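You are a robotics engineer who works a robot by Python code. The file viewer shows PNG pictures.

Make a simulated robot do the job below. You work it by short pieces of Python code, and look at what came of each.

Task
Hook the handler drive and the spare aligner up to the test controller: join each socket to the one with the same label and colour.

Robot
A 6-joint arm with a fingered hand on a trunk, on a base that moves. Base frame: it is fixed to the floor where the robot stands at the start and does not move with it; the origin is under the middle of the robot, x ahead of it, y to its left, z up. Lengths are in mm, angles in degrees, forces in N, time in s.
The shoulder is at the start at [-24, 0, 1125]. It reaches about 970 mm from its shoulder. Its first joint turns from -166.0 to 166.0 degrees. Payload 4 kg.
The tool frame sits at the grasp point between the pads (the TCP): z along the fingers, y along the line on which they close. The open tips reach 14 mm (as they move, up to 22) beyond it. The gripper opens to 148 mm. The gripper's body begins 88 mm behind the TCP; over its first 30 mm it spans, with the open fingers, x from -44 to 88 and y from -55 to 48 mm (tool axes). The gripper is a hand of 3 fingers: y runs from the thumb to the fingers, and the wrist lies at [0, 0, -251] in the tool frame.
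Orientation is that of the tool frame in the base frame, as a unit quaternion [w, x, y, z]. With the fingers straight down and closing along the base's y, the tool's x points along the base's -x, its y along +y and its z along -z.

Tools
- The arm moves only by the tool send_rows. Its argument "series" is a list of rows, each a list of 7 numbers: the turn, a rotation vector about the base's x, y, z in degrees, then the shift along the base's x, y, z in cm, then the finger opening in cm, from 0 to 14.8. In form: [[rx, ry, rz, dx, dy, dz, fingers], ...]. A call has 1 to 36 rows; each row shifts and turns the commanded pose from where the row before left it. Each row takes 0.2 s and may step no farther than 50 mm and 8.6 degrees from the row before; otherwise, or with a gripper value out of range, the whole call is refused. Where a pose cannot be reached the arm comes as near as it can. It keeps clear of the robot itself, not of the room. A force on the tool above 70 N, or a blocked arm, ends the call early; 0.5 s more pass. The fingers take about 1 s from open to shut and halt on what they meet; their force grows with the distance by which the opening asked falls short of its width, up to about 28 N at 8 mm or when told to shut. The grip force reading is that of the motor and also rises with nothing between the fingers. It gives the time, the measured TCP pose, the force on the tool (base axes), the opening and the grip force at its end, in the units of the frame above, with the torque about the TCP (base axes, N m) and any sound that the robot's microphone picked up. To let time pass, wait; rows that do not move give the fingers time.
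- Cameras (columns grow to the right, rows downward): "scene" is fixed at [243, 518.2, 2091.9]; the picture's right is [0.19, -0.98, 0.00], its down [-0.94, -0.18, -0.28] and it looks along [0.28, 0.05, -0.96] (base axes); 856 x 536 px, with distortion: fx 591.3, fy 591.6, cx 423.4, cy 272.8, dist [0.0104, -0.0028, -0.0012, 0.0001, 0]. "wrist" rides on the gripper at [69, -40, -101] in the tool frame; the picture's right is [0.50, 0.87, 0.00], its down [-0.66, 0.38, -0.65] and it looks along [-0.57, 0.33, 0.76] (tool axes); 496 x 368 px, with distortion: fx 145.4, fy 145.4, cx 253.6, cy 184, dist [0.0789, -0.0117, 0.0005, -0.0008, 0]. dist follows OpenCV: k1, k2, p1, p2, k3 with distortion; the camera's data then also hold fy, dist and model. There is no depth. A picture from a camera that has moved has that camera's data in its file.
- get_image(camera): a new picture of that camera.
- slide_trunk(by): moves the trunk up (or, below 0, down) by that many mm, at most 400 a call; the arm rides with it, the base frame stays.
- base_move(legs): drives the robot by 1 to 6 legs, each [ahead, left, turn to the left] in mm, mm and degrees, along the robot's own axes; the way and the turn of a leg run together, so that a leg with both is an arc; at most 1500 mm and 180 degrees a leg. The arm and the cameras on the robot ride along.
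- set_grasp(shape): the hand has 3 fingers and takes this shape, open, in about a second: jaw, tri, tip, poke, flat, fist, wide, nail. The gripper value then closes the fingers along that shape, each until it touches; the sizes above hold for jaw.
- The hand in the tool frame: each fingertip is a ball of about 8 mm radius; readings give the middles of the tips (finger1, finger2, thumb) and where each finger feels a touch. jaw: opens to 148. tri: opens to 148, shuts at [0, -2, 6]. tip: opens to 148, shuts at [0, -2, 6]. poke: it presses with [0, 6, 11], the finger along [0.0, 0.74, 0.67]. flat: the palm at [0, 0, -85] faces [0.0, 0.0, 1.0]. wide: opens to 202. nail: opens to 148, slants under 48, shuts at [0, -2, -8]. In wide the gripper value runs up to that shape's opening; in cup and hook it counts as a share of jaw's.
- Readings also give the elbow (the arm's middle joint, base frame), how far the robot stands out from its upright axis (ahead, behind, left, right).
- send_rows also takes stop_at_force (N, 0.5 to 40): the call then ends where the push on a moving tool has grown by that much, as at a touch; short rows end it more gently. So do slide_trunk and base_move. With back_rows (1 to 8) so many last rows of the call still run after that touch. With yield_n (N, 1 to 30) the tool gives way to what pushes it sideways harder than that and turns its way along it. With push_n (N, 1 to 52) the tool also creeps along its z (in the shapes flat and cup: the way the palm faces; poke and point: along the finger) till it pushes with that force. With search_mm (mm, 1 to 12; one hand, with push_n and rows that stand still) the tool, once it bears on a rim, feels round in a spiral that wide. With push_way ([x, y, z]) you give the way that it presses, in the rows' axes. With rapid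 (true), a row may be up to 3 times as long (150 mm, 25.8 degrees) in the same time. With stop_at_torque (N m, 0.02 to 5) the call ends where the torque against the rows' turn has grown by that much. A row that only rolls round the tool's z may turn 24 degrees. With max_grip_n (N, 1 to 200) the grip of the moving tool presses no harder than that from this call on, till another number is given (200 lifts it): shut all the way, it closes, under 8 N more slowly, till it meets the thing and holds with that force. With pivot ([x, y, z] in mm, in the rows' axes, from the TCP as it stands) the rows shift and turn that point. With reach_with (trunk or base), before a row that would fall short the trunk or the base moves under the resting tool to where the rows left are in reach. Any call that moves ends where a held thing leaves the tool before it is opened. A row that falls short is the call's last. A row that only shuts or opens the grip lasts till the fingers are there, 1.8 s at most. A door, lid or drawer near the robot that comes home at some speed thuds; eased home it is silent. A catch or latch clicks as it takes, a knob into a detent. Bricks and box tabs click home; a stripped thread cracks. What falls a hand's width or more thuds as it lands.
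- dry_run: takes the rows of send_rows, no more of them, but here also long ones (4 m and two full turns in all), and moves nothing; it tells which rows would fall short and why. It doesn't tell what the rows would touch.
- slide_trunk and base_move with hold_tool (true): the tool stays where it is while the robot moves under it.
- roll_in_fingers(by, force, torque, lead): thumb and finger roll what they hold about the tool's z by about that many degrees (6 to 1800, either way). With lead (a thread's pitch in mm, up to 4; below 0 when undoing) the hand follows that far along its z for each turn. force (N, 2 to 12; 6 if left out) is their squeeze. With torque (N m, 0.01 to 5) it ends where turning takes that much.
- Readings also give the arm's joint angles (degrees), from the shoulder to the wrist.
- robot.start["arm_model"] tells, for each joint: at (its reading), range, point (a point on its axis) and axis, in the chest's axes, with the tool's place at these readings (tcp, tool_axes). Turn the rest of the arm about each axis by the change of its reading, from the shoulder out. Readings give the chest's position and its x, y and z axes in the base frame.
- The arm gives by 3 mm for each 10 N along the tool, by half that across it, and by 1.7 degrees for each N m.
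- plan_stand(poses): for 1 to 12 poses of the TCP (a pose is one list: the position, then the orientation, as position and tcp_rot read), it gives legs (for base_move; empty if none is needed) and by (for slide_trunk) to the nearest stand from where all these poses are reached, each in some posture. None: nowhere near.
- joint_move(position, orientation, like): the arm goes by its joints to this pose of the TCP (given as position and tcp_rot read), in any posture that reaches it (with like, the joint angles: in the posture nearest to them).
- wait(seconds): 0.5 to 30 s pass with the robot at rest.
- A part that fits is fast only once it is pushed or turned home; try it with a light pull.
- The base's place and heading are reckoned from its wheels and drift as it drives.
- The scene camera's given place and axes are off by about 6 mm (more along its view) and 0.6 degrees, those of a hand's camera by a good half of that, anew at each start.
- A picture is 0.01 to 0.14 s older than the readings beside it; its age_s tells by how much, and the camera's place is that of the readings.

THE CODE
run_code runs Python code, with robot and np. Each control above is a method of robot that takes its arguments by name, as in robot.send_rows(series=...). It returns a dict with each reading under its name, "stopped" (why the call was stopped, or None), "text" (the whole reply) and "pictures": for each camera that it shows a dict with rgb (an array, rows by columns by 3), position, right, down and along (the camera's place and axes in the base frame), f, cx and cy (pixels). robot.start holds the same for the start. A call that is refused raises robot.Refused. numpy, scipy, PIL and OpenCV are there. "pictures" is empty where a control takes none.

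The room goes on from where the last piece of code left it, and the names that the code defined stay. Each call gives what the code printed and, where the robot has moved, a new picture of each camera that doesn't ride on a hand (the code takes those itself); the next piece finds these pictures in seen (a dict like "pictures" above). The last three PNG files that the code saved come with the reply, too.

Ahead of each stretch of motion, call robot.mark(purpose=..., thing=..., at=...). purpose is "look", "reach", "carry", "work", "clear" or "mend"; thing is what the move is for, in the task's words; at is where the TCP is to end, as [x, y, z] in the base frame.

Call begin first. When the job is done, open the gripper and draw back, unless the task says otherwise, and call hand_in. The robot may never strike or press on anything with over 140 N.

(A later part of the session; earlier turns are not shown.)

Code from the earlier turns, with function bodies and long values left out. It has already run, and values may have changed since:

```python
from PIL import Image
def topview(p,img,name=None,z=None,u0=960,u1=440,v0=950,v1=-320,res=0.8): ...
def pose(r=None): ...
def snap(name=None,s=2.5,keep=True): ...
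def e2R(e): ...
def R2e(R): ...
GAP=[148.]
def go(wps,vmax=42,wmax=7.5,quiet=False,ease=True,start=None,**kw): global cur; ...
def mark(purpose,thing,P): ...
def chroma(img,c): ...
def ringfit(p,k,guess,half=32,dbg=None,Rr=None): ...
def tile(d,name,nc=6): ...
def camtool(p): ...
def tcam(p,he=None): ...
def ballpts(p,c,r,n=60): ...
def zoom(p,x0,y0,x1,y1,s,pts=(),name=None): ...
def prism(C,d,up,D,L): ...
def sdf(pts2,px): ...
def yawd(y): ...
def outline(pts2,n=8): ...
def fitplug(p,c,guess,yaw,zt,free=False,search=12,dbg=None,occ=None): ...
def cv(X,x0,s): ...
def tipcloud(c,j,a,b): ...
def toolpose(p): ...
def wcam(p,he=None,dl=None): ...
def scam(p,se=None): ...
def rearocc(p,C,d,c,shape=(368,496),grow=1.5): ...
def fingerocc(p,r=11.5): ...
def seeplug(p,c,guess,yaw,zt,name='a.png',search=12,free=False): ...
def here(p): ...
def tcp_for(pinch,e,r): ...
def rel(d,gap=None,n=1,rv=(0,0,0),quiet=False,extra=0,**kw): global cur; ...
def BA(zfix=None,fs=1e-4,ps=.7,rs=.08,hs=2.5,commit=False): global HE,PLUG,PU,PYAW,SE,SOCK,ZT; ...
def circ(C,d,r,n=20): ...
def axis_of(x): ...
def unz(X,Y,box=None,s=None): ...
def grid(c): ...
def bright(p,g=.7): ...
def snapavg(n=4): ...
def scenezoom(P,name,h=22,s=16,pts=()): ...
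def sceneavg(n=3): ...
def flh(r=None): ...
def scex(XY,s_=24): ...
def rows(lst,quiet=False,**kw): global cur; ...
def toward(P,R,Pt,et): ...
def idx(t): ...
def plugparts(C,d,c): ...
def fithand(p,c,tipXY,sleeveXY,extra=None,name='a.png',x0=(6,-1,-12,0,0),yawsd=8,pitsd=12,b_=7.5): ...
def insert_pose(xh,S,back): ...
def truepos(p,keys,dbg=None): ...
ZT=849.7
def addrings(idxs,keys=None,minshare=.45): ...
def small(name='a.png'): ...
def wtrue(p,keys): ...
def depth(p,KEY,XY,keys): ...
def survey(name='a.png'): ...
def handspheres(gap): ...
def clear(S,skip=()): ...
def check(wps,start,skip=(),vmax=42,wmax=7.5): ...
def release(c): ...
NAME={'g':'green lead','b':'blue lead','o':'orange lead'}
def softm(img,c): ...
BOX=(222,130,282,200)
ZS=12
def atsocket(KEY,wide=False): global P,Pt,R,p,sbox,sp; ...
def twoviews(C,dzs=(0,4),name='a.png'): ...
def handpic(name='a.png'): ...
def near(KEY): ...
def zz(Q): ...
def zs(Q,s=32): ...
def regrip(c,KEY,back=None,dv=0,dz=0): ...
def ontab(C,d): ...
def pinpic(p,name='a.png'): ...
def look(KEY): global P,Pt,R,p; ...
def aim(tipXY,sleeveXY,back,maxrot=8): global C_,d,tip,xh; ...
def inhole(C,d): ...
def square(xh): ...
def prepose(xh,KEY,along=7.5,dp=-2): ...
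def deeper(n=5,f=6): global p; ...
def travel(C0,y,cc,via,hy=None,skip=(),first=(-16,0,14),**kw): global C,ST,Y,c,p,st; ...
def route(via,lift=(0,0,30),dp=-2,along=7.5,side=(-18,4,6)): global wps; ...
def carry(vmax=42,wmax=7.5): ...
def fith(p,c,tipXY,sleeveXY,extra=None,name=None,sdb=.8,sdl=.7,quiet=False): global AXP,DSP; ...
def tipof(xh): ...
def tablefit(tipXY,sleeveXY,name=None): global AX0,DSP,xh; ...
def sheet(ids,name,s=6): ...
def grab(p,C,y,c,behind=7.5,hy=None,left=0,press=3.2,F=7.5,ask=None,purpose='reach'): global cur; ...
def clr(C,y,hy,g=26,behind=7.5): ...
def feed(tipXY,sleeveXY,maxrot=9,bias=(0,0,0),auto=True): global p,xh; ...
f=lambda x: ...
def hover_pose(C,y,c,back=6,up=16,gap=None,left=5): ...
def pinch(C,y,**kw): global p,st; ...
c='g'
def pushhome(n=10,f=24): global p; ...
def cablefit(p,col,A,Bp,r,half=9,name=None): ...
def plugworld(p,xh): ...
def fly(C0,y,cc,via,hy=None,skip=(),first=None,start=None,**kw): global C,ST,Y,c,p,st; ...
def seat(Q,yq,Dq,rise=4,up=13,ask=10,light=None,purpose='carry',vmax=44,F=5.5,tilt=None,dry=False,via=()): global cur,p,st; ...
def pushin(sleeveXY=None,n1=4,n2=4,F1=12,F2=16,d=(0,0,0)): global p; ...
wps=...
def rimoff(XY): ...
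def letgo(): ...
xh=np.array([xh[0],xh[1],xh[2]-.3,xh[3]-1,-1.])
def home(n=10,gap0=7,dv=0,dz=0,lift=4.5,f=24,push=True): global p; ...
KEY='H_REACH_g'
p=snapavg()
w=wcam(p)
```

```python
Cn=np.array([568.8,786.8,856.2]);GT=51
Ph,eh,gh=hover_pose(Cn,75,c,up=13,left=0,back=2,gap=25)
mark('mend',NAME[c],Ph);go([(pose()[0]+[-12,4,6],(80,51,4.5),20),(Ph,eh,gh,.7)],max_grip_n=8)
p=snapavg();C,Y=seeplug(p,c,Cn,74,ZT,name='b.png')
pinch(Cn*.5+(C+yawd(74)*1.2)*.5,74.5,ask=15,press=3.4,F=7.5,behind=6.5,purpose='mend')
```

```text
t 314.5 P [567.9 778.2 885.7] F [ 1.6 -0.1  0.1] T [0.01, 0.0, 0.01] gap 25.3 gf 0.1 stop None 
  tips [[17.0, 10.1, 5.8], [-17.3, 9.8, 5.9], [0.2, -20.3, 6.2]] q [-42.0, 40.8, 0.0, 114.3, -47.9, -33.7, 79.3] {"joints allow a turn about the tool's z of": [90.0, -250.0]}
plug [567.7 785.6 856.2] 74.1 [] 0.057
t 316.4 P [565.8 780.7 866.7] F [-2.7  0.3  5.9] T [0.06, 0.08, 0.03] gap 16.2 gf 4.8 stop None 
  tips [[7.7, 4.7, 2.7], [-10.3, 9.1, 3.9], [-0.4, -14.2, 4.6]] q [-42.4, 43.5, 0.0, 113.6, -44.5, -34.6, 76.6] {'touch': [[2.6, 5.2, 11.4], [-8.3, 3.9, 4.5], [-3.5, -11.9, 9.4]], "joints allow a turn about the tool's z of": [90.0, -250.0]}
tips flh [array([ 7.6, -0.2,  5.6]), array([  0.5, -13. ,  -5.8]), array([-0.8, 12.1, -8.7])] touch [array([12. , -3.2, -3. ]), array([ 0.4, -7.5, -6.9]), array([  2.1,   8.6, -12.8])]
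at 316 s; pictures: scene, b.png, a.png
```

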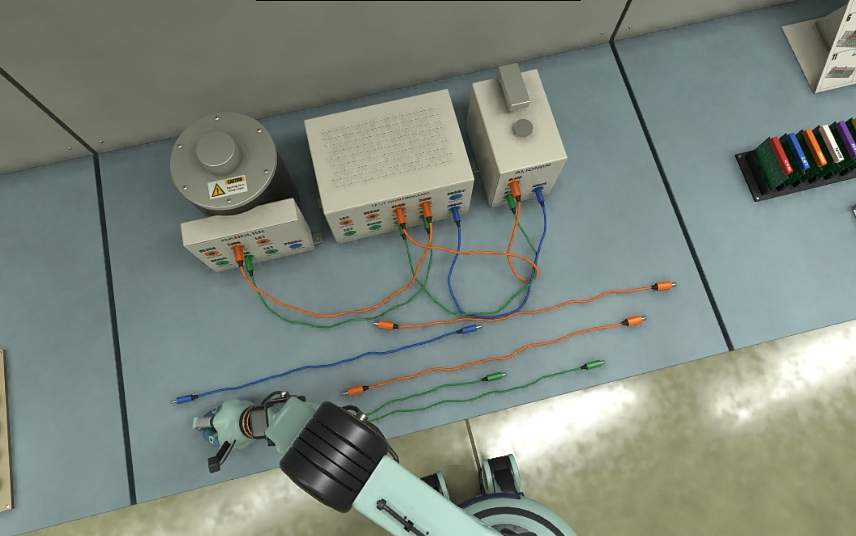

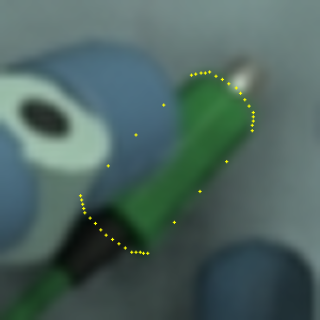

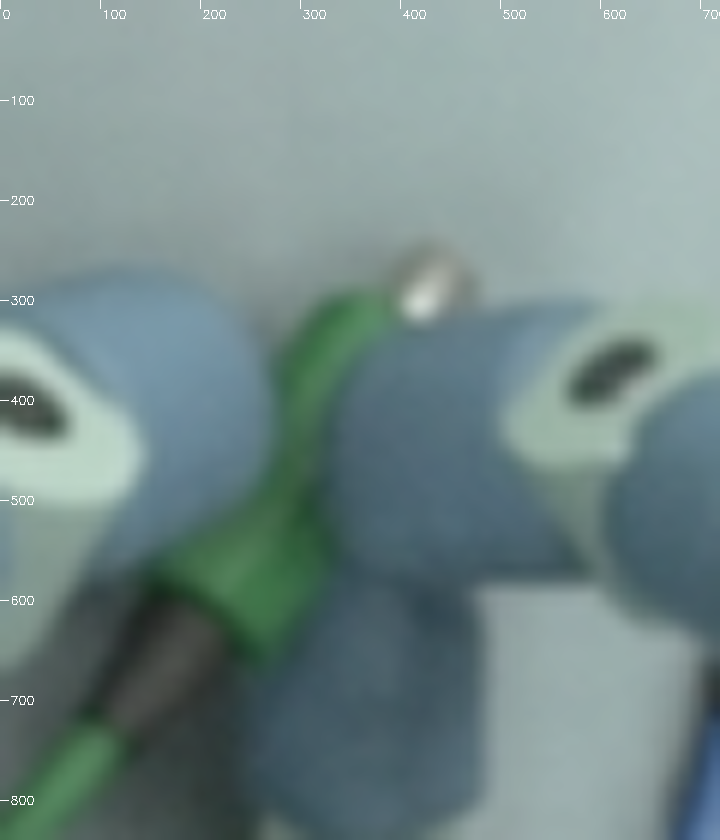

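```python
tablefit((432,282),(105,733),'b.png');print(plugworld(p,xh))
seat((628.8,756),86,5,up=15,tilt=51,vmax=24,F=8,ask=9)
```

```text
centre [  5.3  -0.5 -11. ] yaw,pitch [2.8 1.8] dSP 0.4 nose [ 28.2   0.6 -10.3] axis at pinch [ -0.7 -11.2] from rear 10.0 res [-0.1  0.1  0.1 -0.1 -0.1 -0.3  0.3  0.1  0.4  0.2  0.1]
(array([567.1, 785.7, 855.5]), array([0.2, 1. , 0. ]))
[628.7 751.1 867.1] [83.1 51.   4.5] 8 (np.float64(15.0), np.float64(0.0), np.float64(34.0), array([-33.,  45., 103., -77., -37.,  97.])) {'panel': 208, 'table': 1, 'plugs': 161}
t 318.4 P [628.4 752.7 868.6] F [-0.5  0.3  4. ] T [0.03, 0.03, 0.02] gap 16.3 gf 0.1 stop None 
  tips [[8.6, 5.4, 3.0], [-11.4, 8.5, 5.6], [-0.1, -15.8, 5.0]] q [-32.7, 46.0, 0.0, 103.2, -76.2, -36.8, 95.2] {'touch': [None, [-7.9, 3.0, 5.9], [-4.1, -15.0, 11.7]], "joints allow a turn about the tool's z of": [70.0, -260.0]}
tips flh [array([ 8.5, -0.4,  6.3]), array([  1.1, -13.1,  -7.9]), array([-0.8, 13.6, -9.4])] touch [None, array([ 1.5, -6.5, -7.8]), array([  2.7,  10.9, -15.9])]
at 318 s; pictures: scene, b.png, a.png
```

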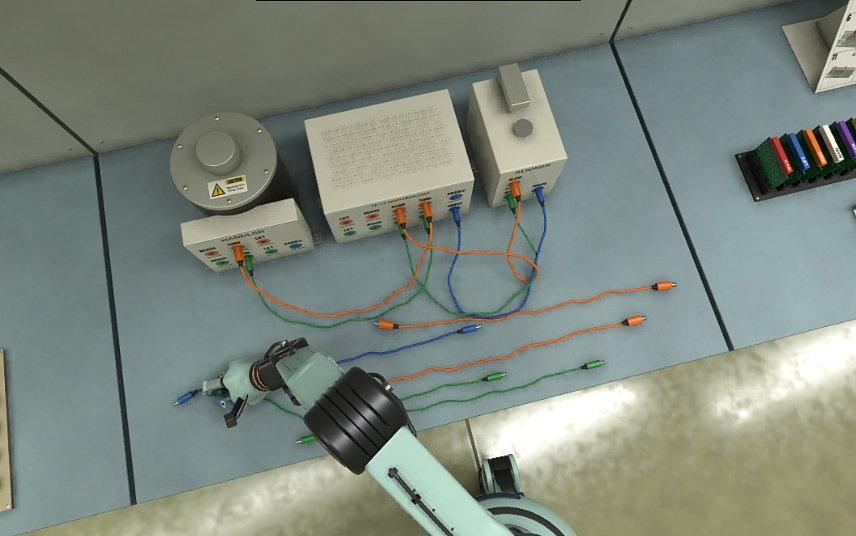

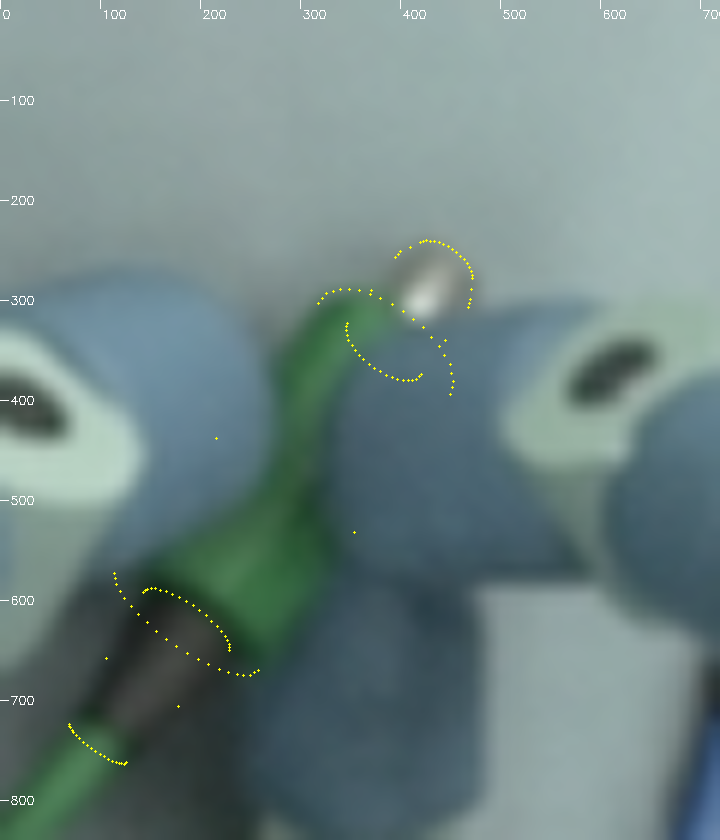

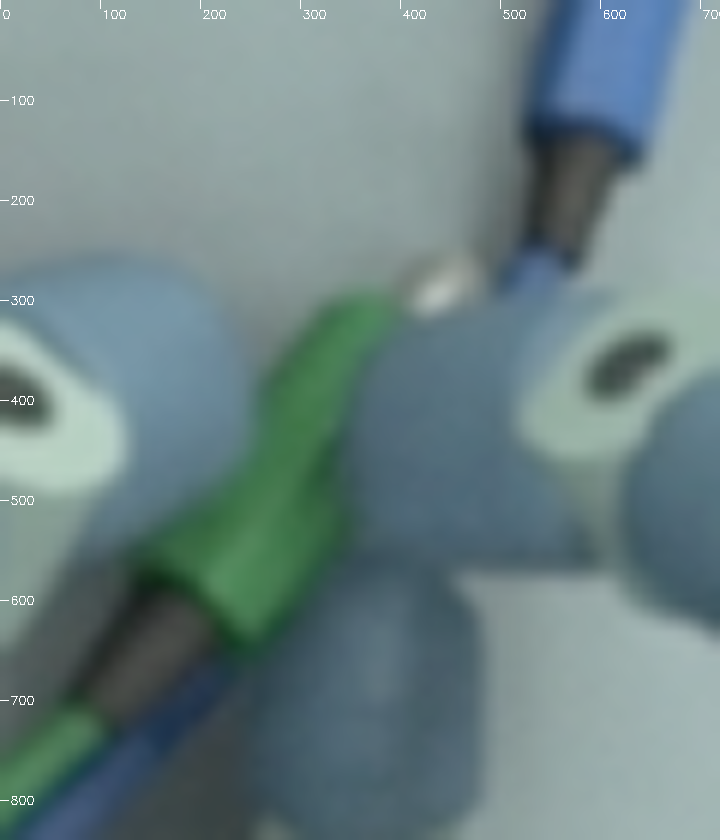

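```python
p=snapavg();w=wcam(p);o=topview(w,w['rgb'],'a.png',z=ZT+3,u0=700,u1=570,v0=860,v1=660,res=.2)
tablefit((440,295),(88,718),'b.png');print(plugworld(p,xh),here(p)[0])
print(cablefit(w,'b',(634,690),(634,800),2.5,half=14).round(1))
```

```text
centre [  5.5  -0.8 -11.8] yaw,pitch [-1.1  2. ] dSP 0.7 nose [ 28.7  -1.2 -11. ] axis at pinch [ -0.7 -12. ] from rear 9.8 res [-0.2  0.1  0.1 -0.1 -0.1 -0.7 -0.1  0.1  0.6  0.4  0.2]
(array([628.9, 757.3, 855.6]), array([0.1, 1. , 0. ])) [628.5 752.2 868.3]
[[628.  690.    5.3]
 [628.  695.    5.1]
 [627.8 700.    5.2]
 [627.7 705.    5.5]
 [627.9 710.    5.1]
 [628.5 715.    4.6]
 [629.6 720.    3.9]
 [631.1 725.    4.1]
 [632.6 730.    3.9]
 [633.5 735.    4.3]
 [634.9 740.    3.8]
 [640.9 790.    3. ]
 [642.5 795.    4.4]]
at 318 s; pictures: a.png, b.png
```

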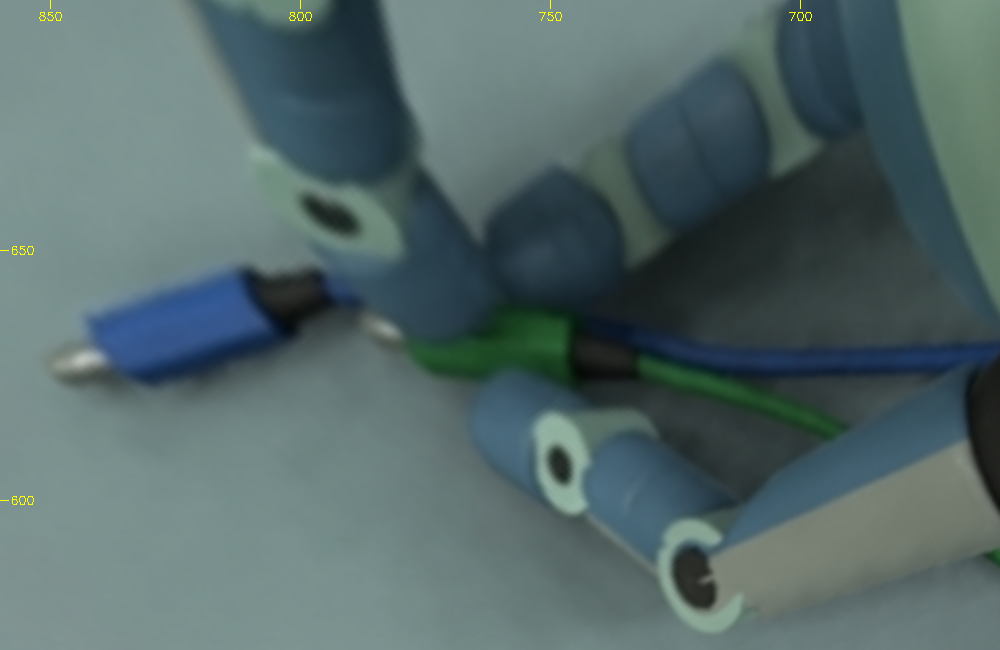

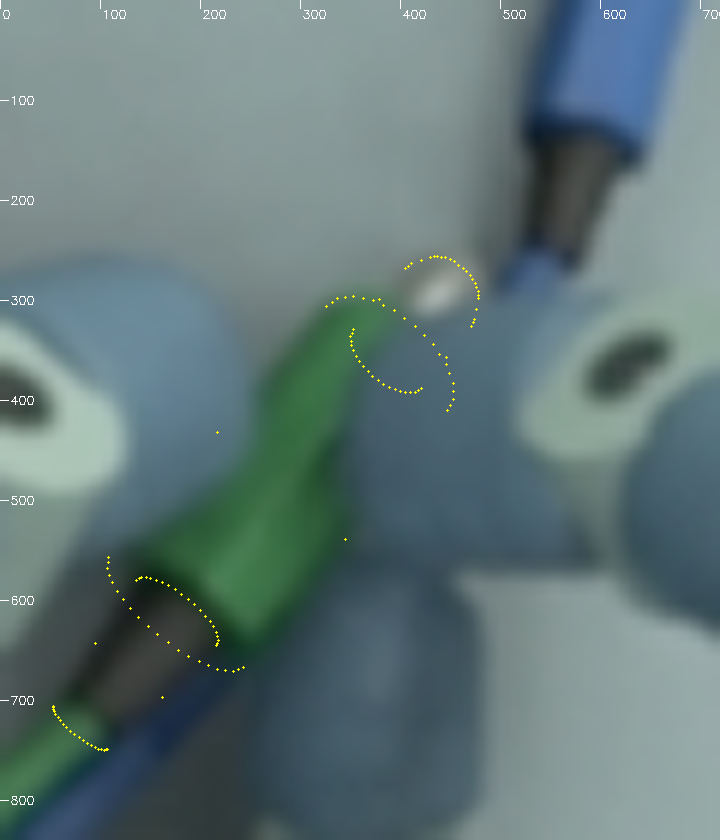

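```python
mark('mend',NAME[c],[634,752,868])
rows([([0,0,-2.2],12),([0,0,0],12),([0,0,6],8.5),([3,0,6],8.5,[0,0,-5])],max_grip_n=8);p=snap()
w=wcam(p);o=topview(w,w['rgb'],'b.png',z=ZT+2.5,u0=700,u1=570,v0=860,v1=660,res=.2)
Image.fromarray(grid(zoom(bright(p,.65),*BOX,ZS))).save('a.png')
print(cablefit(w,'b',(634,690),(634,800),2.5,half=14).round(1))
```

```text
t 319.5 P [632.  751.4 876.7] F [ 0.   0.  -0.5] T [-0.0, 0.02, -0.01] gap 14.2 gf 5.8 stop None 
  tips [[6.5, 2.8, 3.6], [-9.7, 8.2, 4.4], [-0.7, -15.3, 6.3]] q [-33.7, 44.1, 0.0, 105.7, -68.7, -34.8, 92.6] {'touch': [[2.2, 2.1, 8.9], [-7.5, 4.4, 5.7], [-2.0, -9.0, 5.3]], "joints allow a turn about the tool's z of": [80.0, -260.0]}
tips flh [array([7.1, 0.8, 3.4]), array([  0.9, -12. ,  -6.1]), array([  0.1,  12.9, -10.4])] touch [array([ 8.9, -0.7, -3. ]), array([ 2. , -7.6, -6.9]), array([ 0.5,  6.8, -8.2])]
[[629.2 690.    4.6]
 [630.  695.    2.3]
 [643.1 790.    3.2]
 [644.9 795.    3.4]]
at 320 s; pictures: scene, b.png, a.png
```

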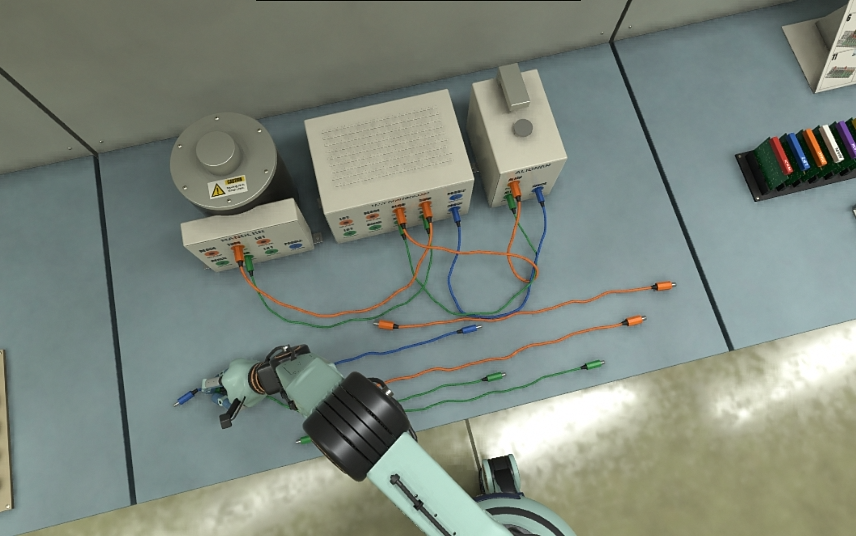

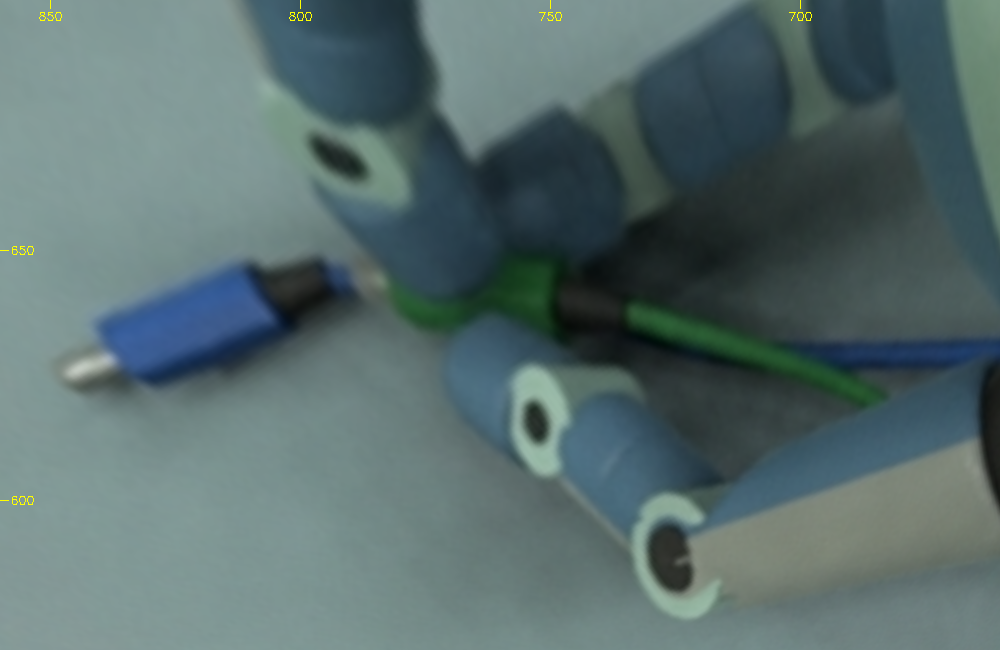

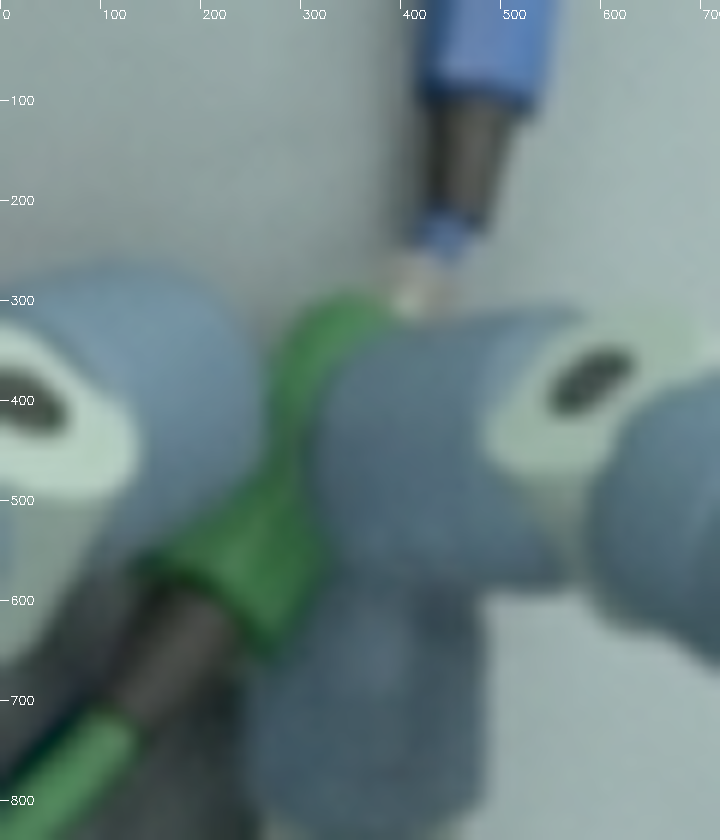

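```python
AX0=np.array([.3,-11.]);xh=fith(p,c,(412,292),(118,722));Cw,dw=plugworld(p,xh);print(Cw,np.degrees(np.arctan2(dw[1],dw[0])),np.degrees(np.arcsin(dw[2])))
Q=Cw-3*dw;du=637.6+(Q[1]-754)*.13-Q[0];print(Q,du)
rows([([du,0,0],8.5,[0,0,-4]),([0,0,-4],8.5),([0,0,-3],8.5),([0,0,-2.5],15.5),([0,0,0],15.5)],max_grip_n=8);p=handpic()
```

```text
centre [  5.4  -0.2 -11.2] yaw,pitch [-0.4 -5.7] dSP -0.0 nose [ 28.4  -0.3 -13.6] axis at pinch [ -0.1 -10.7] from rear 9.9 res [-0.1 -0.1 -0.1 -0.1 -0.5  0.3 -0.  -0.4 -0. ]
[632.6 756.5 865.8] 78.24935271786954 -7.638032123402737
[632.  753.6 866.2] 5.551374340147959
t 320.7 P [637.6 750.2 867.8] F [ 1.9 -0.8  6. ] T [0.08, -0.04, -0.06] gap 16.9 gf 0.1 stop None 
  tips [[9.7, 7.2, 4.0], [-10.6, 10.8, 4.8], [0.4, -15.3, 5.1]] q [-34.4, 45.1, 0.0, 106.6, -59.7, -34.3, 86.8] {'touch': [[6.7, 6.3, 12.5], [-6.9, 5.0, 5.1], [-3.4, -8.9, 4.5]], "joints allow a turn about the tool's z of": [80.0, -260.0]}
tips flh [array([10.4, -1.4,  7.2]), array([  1.6, -14.7,  -5.9]), array([-0.3, 13.5, -8.9])] touch [array([15.4, -2.1, -0.4]), array([ 2. , -7.8, -5.8]), array([-0.9,  6. , -8.6])]
at 321 s; pictures: scene, a.png
```

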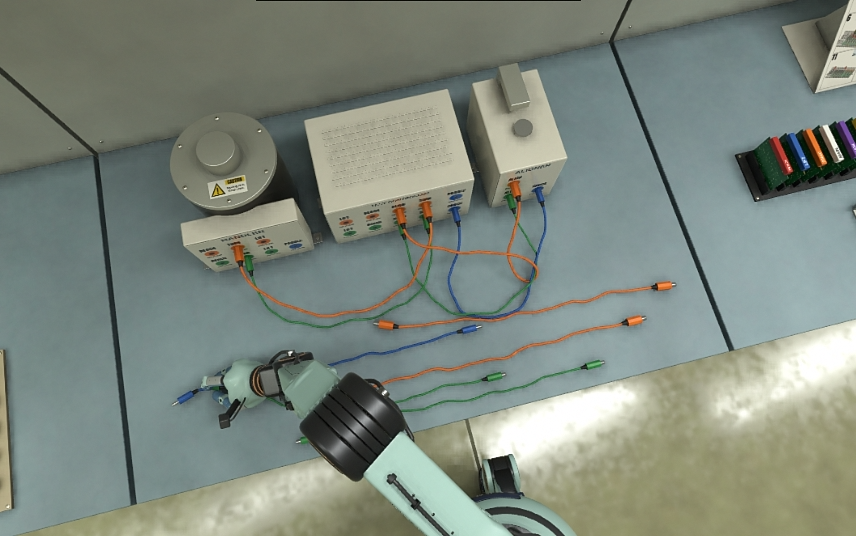

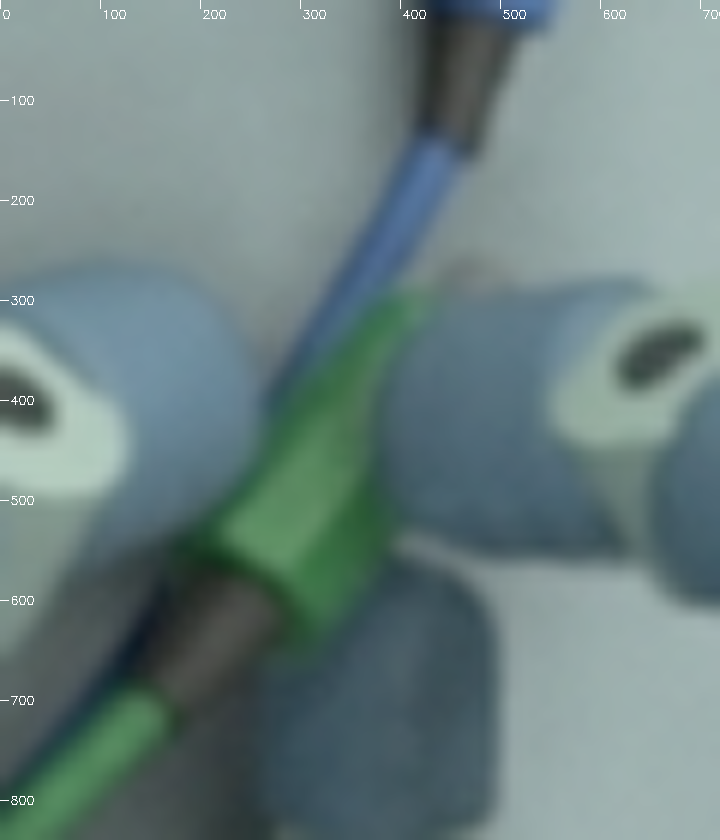

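```python
AX0=np.array([-.6,-7.5]);xh=fith(p,c,(478,298),(152,703),name='b.png',sdb=1.2);print(plugworld(p,xh),here(p)[0])
st=(np.array([637.6,750.5,866.]),e2R((74,51,4.5)));print(R2e(pose()[1]))
xh=np.array([xh[0]+.8,-.6,-8.8,-1,-5.]);DSP=0;GAP[0]=9.5
j,cl=route([(735,715,925,35,55)],lift=(2,-2,28),dp=0,side=(-20,3,8),along=9)
```

```text
centre [ 7.4 -1.6 -7.6] yaw,pitch [-3.9 -3.1] dSP -0.0 nose [30.5 -3.2 -8.9] axis at pinch [-1.1 -7.2] from rear 7.9 res [-0.  -0.1 -0.1 -0.  -0.4  0.2 -0.4 -0.2 -0. ]
(array([639.8, 756.7, 859.3]), array([ 0.3,  0.9, -0.1])) [636.8 750.  867.1]
[74.1 51.6  4.3]
[842.5 692.2 912.6] [ 1. 58.  0.]
15 rows; joint step,err,min q5,q 17.0 0.0 28.0 [-43.  53.  81.  74. -40.  11.] {'panel': 20, 'table': 8, 'plugs': 14}
at 321 s; pictures: b.png
```

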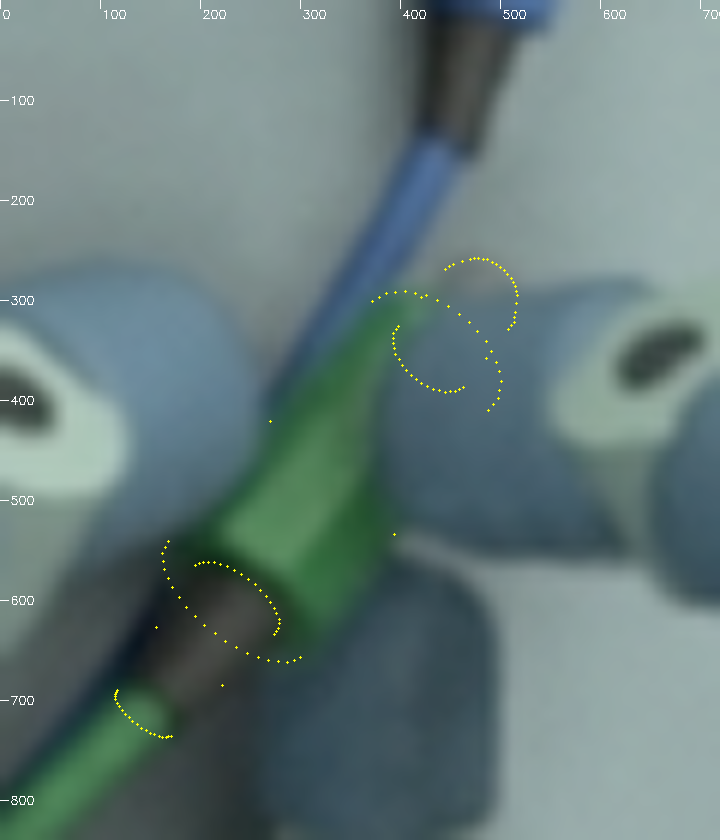

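```python
mark('carry',NAME[c],wps[-1][0])
rows([([0,0,1],9.5),([0,0,0],9.5)],max_grip_n=8);st=(st[0]+[0,0,1],st[1])
go(wps,42,8.2,start=st,max_grip_n=8);flh();look(KEY)
```

```text
t 321.7 P [637.3 750.4 869.1] F [ 0.5 -0.3  4.5] T [0.08, -0.02, -0.03] gap 16.3 gf 8.3 stop None 
  tips [[9.9, 6.3, 5.3], [-9.8, 9.1, 3.9], [-0.5, -14.1, 5.3]] q [-34.4, 45.0, 0.0, 106.7, -59.8, -34.2, 86.9] {'touch': [[7.5, 5.9, 11.9], [-7.2, 5.0, 4.4], [-2.2, -9.4, 3.3]], "joints allow a turn about the tool's z of": [80.0, -260.0]}
tips flh [array([11.3, -0.5,  6.2]), array([  0.7, -12.8,  -5.5]), array([-0.3, 12. , -9.2])] touch [array([15.2, -1.4,  0.4]), array([ 1.3, -7.9, -5.6]), array([-1.3,  7. , -7.3])]
t 325.1 P [845.  693.8 914. ] F [ 0.  -0.1 -1.3] T [0.0, 0.0, -0.03] gap 15.7 gf 5.5 stop None 
  tips [[7.7, 4.2, 3.4], [-9.3, 8.6, 4.4], [-0.5, -14.1, 5.3]] q [-42.9, 53.3, 0.0, 81.0, 74.1, -39.4, 10.6] {'touch': [[1.7, 2.9, 6.1], [-6.2, 3.9, 5.2], [-2.4, -9.1, 3.9]], "joints allow a turn about the tool's z of": [160.0, -180.0]}
tips flh [array([8. , 0.2, 5. ]), array([  1.3, -12.1,  -5.6]), array([-0.3, 12. , -9.2])] touch [array([ 6.6, -1.7, -1.3]), array([ 2.1, -6.5, -5.9]), array([-0.9,  6.7, -7.6])]
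true [843.6 691.5 913.3] [-0.2 -1.1 -0.4] ['H_REACH_g', 'H_REACH_o'] [ 0.2  0.  -0.1  0. ]
at 325 s; pictures: scene, a.png
```

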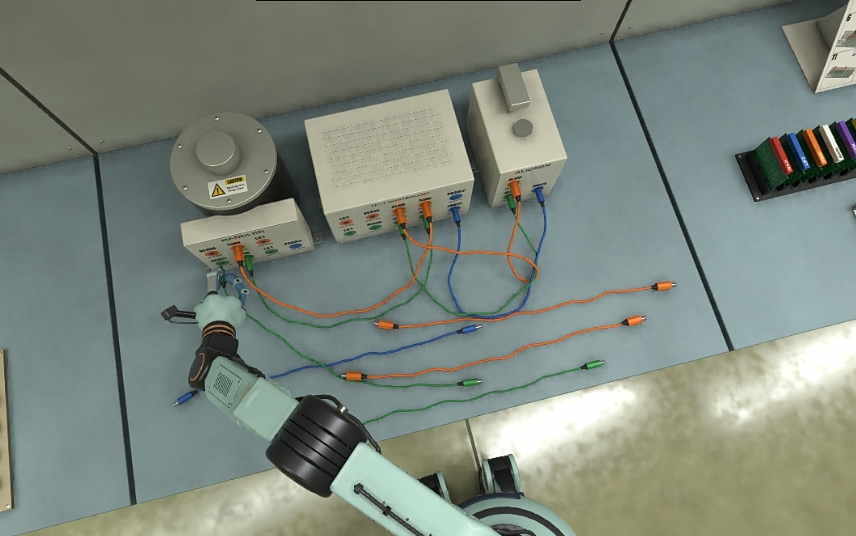

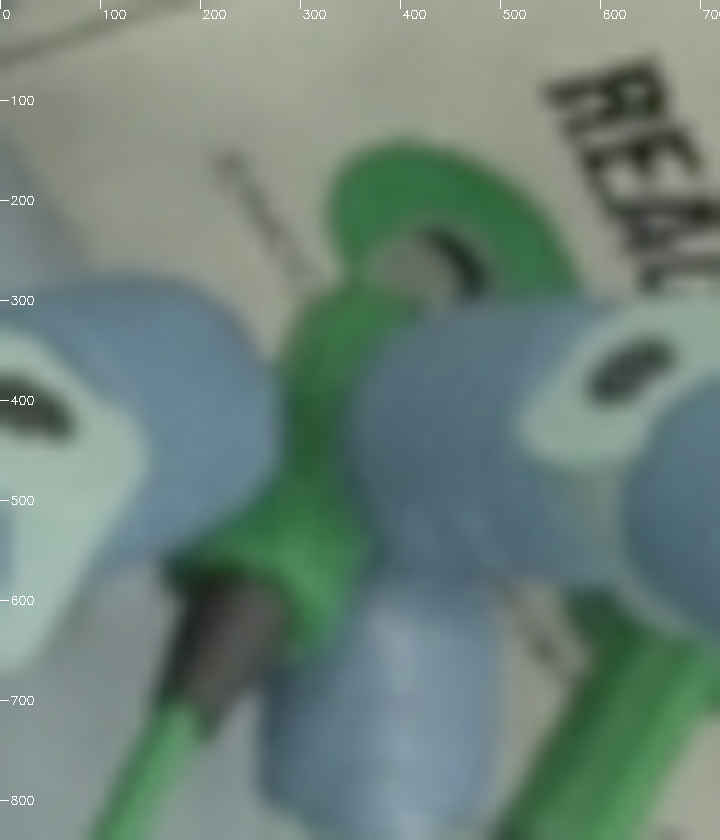

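```python
AX0=np.array([-.2,-8.2]);feed((416,283),(185,714))
```

```text
centre [ 7.2 -0.7 -9.3] yaw,pitch [  0.6 -12.4] dSP -0.0 nose [ 29.9  -0.5 -14.2] axis at pinch [-0.8 -7.8] from rear 8.1 res [-0.1 -0.1 -0.2 -0.1 -0.8  0.5  0.1 -0.9 -0. ]
tip-S [-6.   3.8  2.5] dir [0.99, 0.03, -0.13] move [ 2.8 -1.5 -5.3] [ 0.  -7.4 -1.8]
t 326.9 P [850.3 690.1 907. ] F [ 0.  -0.2  0. ] T [0.04, -0.04, 0.0] gap 15.7 gf 5.4 stop None 
  tips [[8.7, 5.6, 2.7], [-9.3, 8.6, 4.4], [-0.5, -14.1, 5.3]] q [-43.4, 57.0, 0.0, 80.6, 65.3, -47.3, 20.1] {'touch': [[2.2, 1.8, 6.0], [-7.1, 3.6, 5.8], [-1.8, -9.0, 3.6]], "joints allow a turn about the tool's z of": [150.0, -190.0]}
tips flh [array([ 8.4, -0.5,  6.6]), array([  1.3, -12.1,  -5.6]), array([-0.3, 12. , -9.2])] touch [array([ 6.5, -0.5, -1.4]), array([ 2. , -6.7, -7. ]), array([-0.8,  6.9, -7. ])]
t 328.0 P [853.9 690.5 907.1] F [-4.8 -0.5 -0.3] T [-0.0, 0.02, -0.01] gap 15.7 gf 8.7 stop None 
  tips [[7.1, 5.2, 3.0], [-9.3, 8.6, 4.4], [-0.1, -13.5, 3.6]] q [-43.2, 57.3, 0.0, 79.8, 65.6, -46.9, 19.4] {'touch': [[1.9, 3.1, 5.2], [-6.4, 4.3, 4.2], [-2.3, -8.8, 3.5]], "joints allow a turn about the tool's z of": [150.0, -190.0]}
tips flh [array([ 7.7, -1. ,  5.2]), array([  1.3, -12.1,  -5.6]), array([-1.2, 11.6, -7.6])] touch [array([ 6.1, -1.7, -0.6]), array([ 1.3, -6.9, -5.2]), array([-1.1,  6.5, -7.2])]
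at 328 s; pictures: scene, a.png, b.png
```

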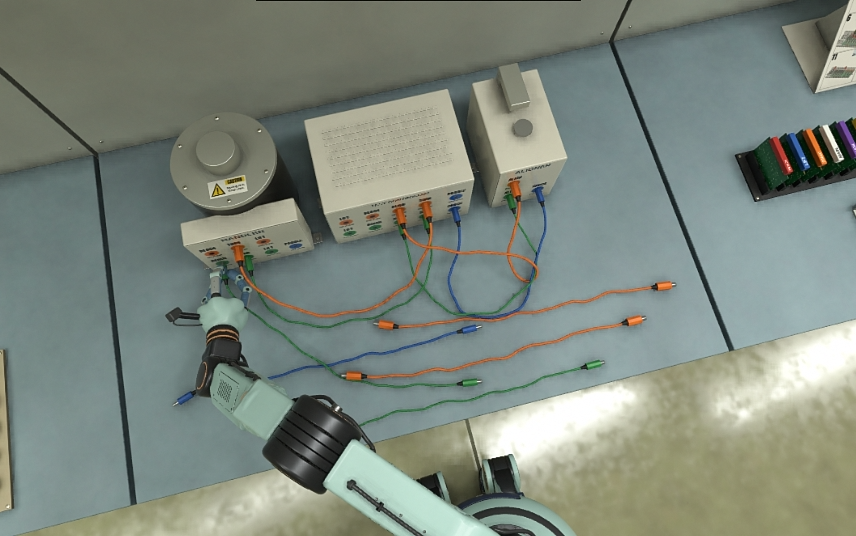

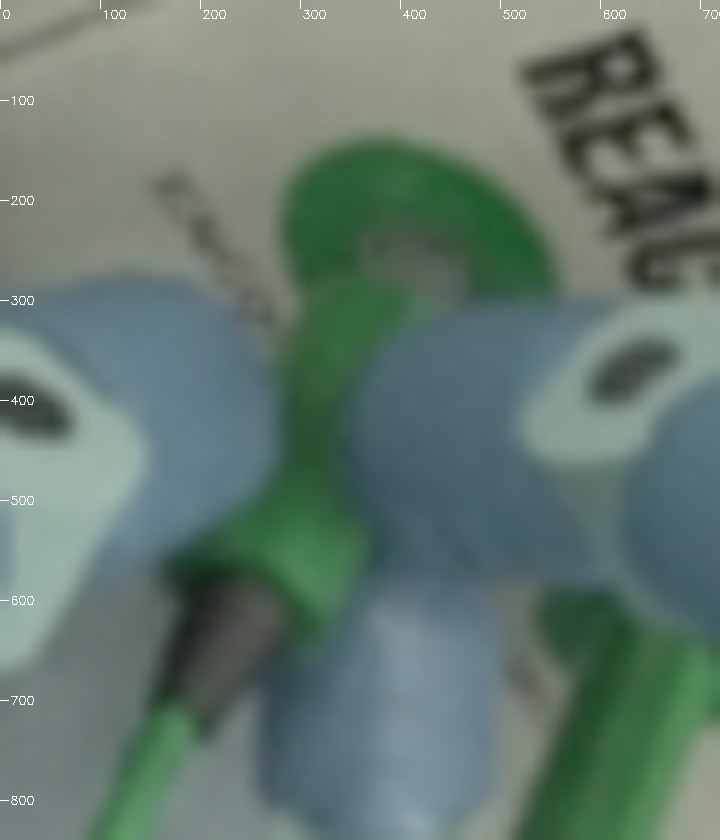

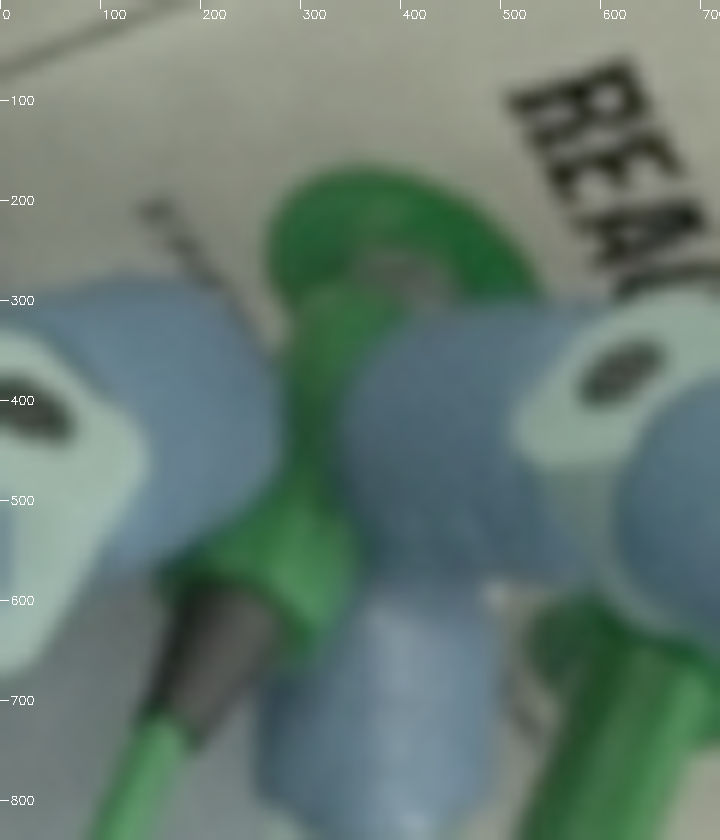

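```python
pushin((172,728),n1=3,n2=4)
```

```text
depth (np.float64(7.6), array([-0.1,  0.1]))
t 329.0 P [856.7 690.7 906.2] F [-10.2  -0.4   2.2] T [-0.02, -0.02, 0.02] gap 15.5 gf 11.8 stop None 
  tips [[7.1, 5.2, 3.0], [-9.3, 8.6, 4.4], [-0.7, -13.2, 3.4]] q [-42.9, 57.7, 0.0, 78.8, 65.9, -46.5, 18.7] {'touch': [[2.7, 3.4, 9.2], [-6.7, 3.8, 3.9], [-1.5, -8.7, 4.1]], "joints allow a turn about the tool's z of": [150.0, -190.0]}
tips flh [array([ 7.7, -1. ,  5.2]), array([  1.3, -12.1,  -5.6]), array([-1.6, 11.1, -7.8])] touch [array([ 9.8, -1.6, -2.3]), array([ 0.8, -6.6, -5.5]), array([-0.1,  6.8, -7. ])]
t 330.0 P [863.1 691.5 907.5] F [-14.6  -1.1   4.9] T [-0.03, -0.03, -0.06] gap 16.6 gf 15.7 stop None 
  tips [[5.8, 5.1, 2.5], [-7.9, 9.2, 3.6], [0.3, -11.5, 4.0]] q [-42.6, 58.2, 0.0, 77.4, 66.1, -46.0, 17.9] {'touch': [[1.8, 4.0, 8.3], [-6.1, 5.0, 3.8], [-2.6, -8.1, 3.7]], "joints allow a turn about the tool's z of": [150.0, -190.0], 'heard': 'snap'}
tips flh [array([ 6.6, -1.5,  4.5]), array([  1.5, -11.9,  -4. ]), array([-0.1, 10.1, -6.8])] touch [array([ 8.8, -2.6, -2.2]), array([ 1.4, -7.4, -4.5]), array([-0.8,  5.7, -7.3])]
HOME H_REACH_g 11
at 330 s; pictures: scene, b.png, a.png
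```

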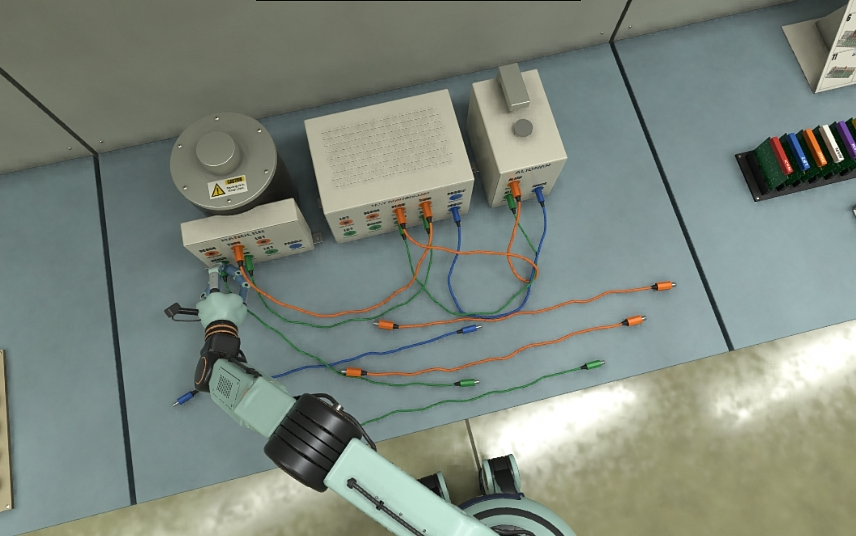

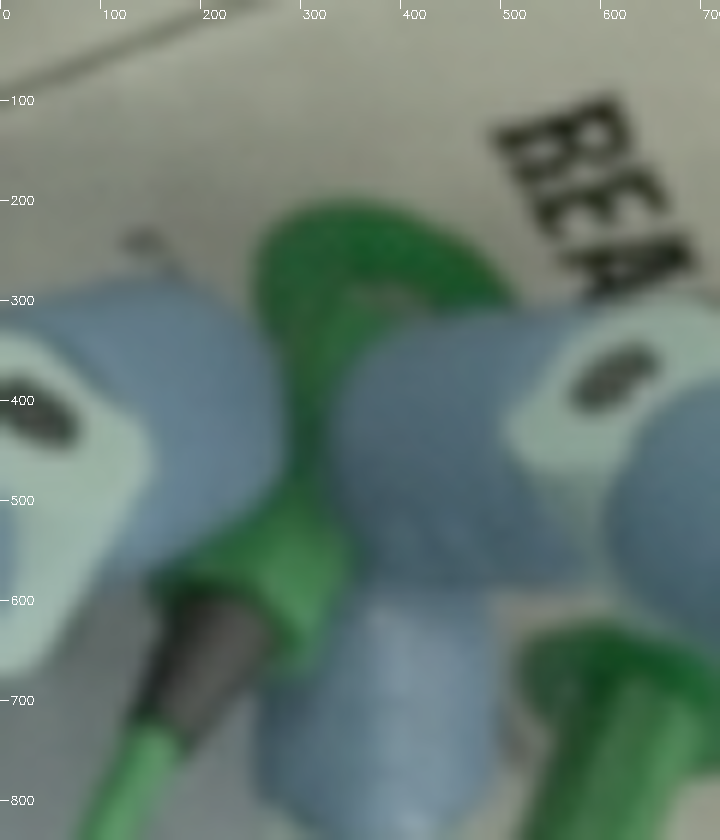

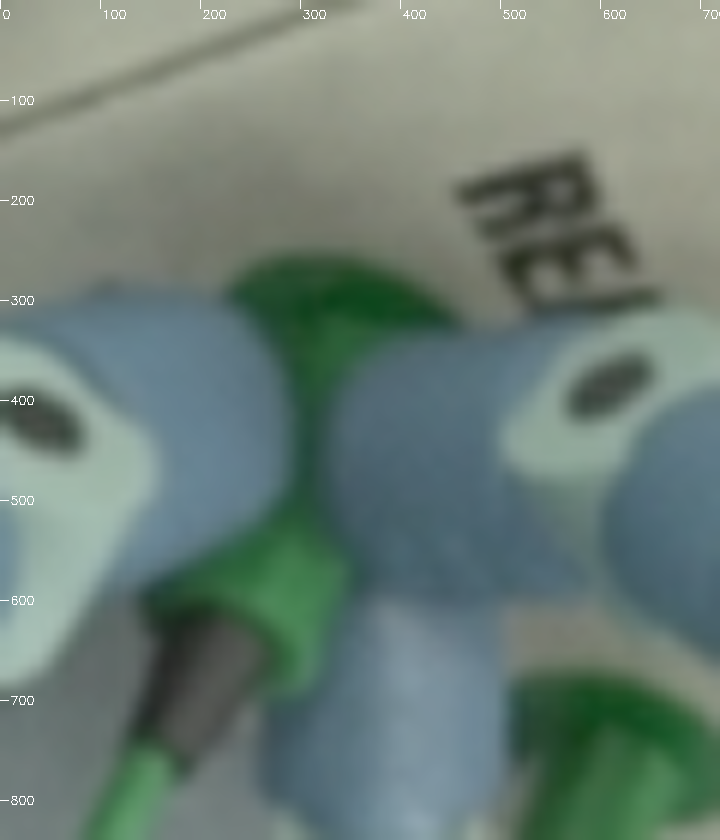

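```python
print(depth(p,KEY,(157,755),[KEY,'H_REACH_o']))
s=survey('a.png');sc=scam(s)
topview(sc,s['rgb'],'b.png',z=ZT+4,u0=800,u1=460,v0=600,v1=120,res=.36)
print(fitplug(sc,'g',(522,258),-90,ZT))
```

```text
(np.float64(0.3), array([ 0.1, -0.1]))
(array([523.6, 252.1, 856.2]), np.float64(-98.75502434617505), array([], dtype=float64), np.float64(0.11864371866337368))
at 330 s; pictures: a.png, b.png
```

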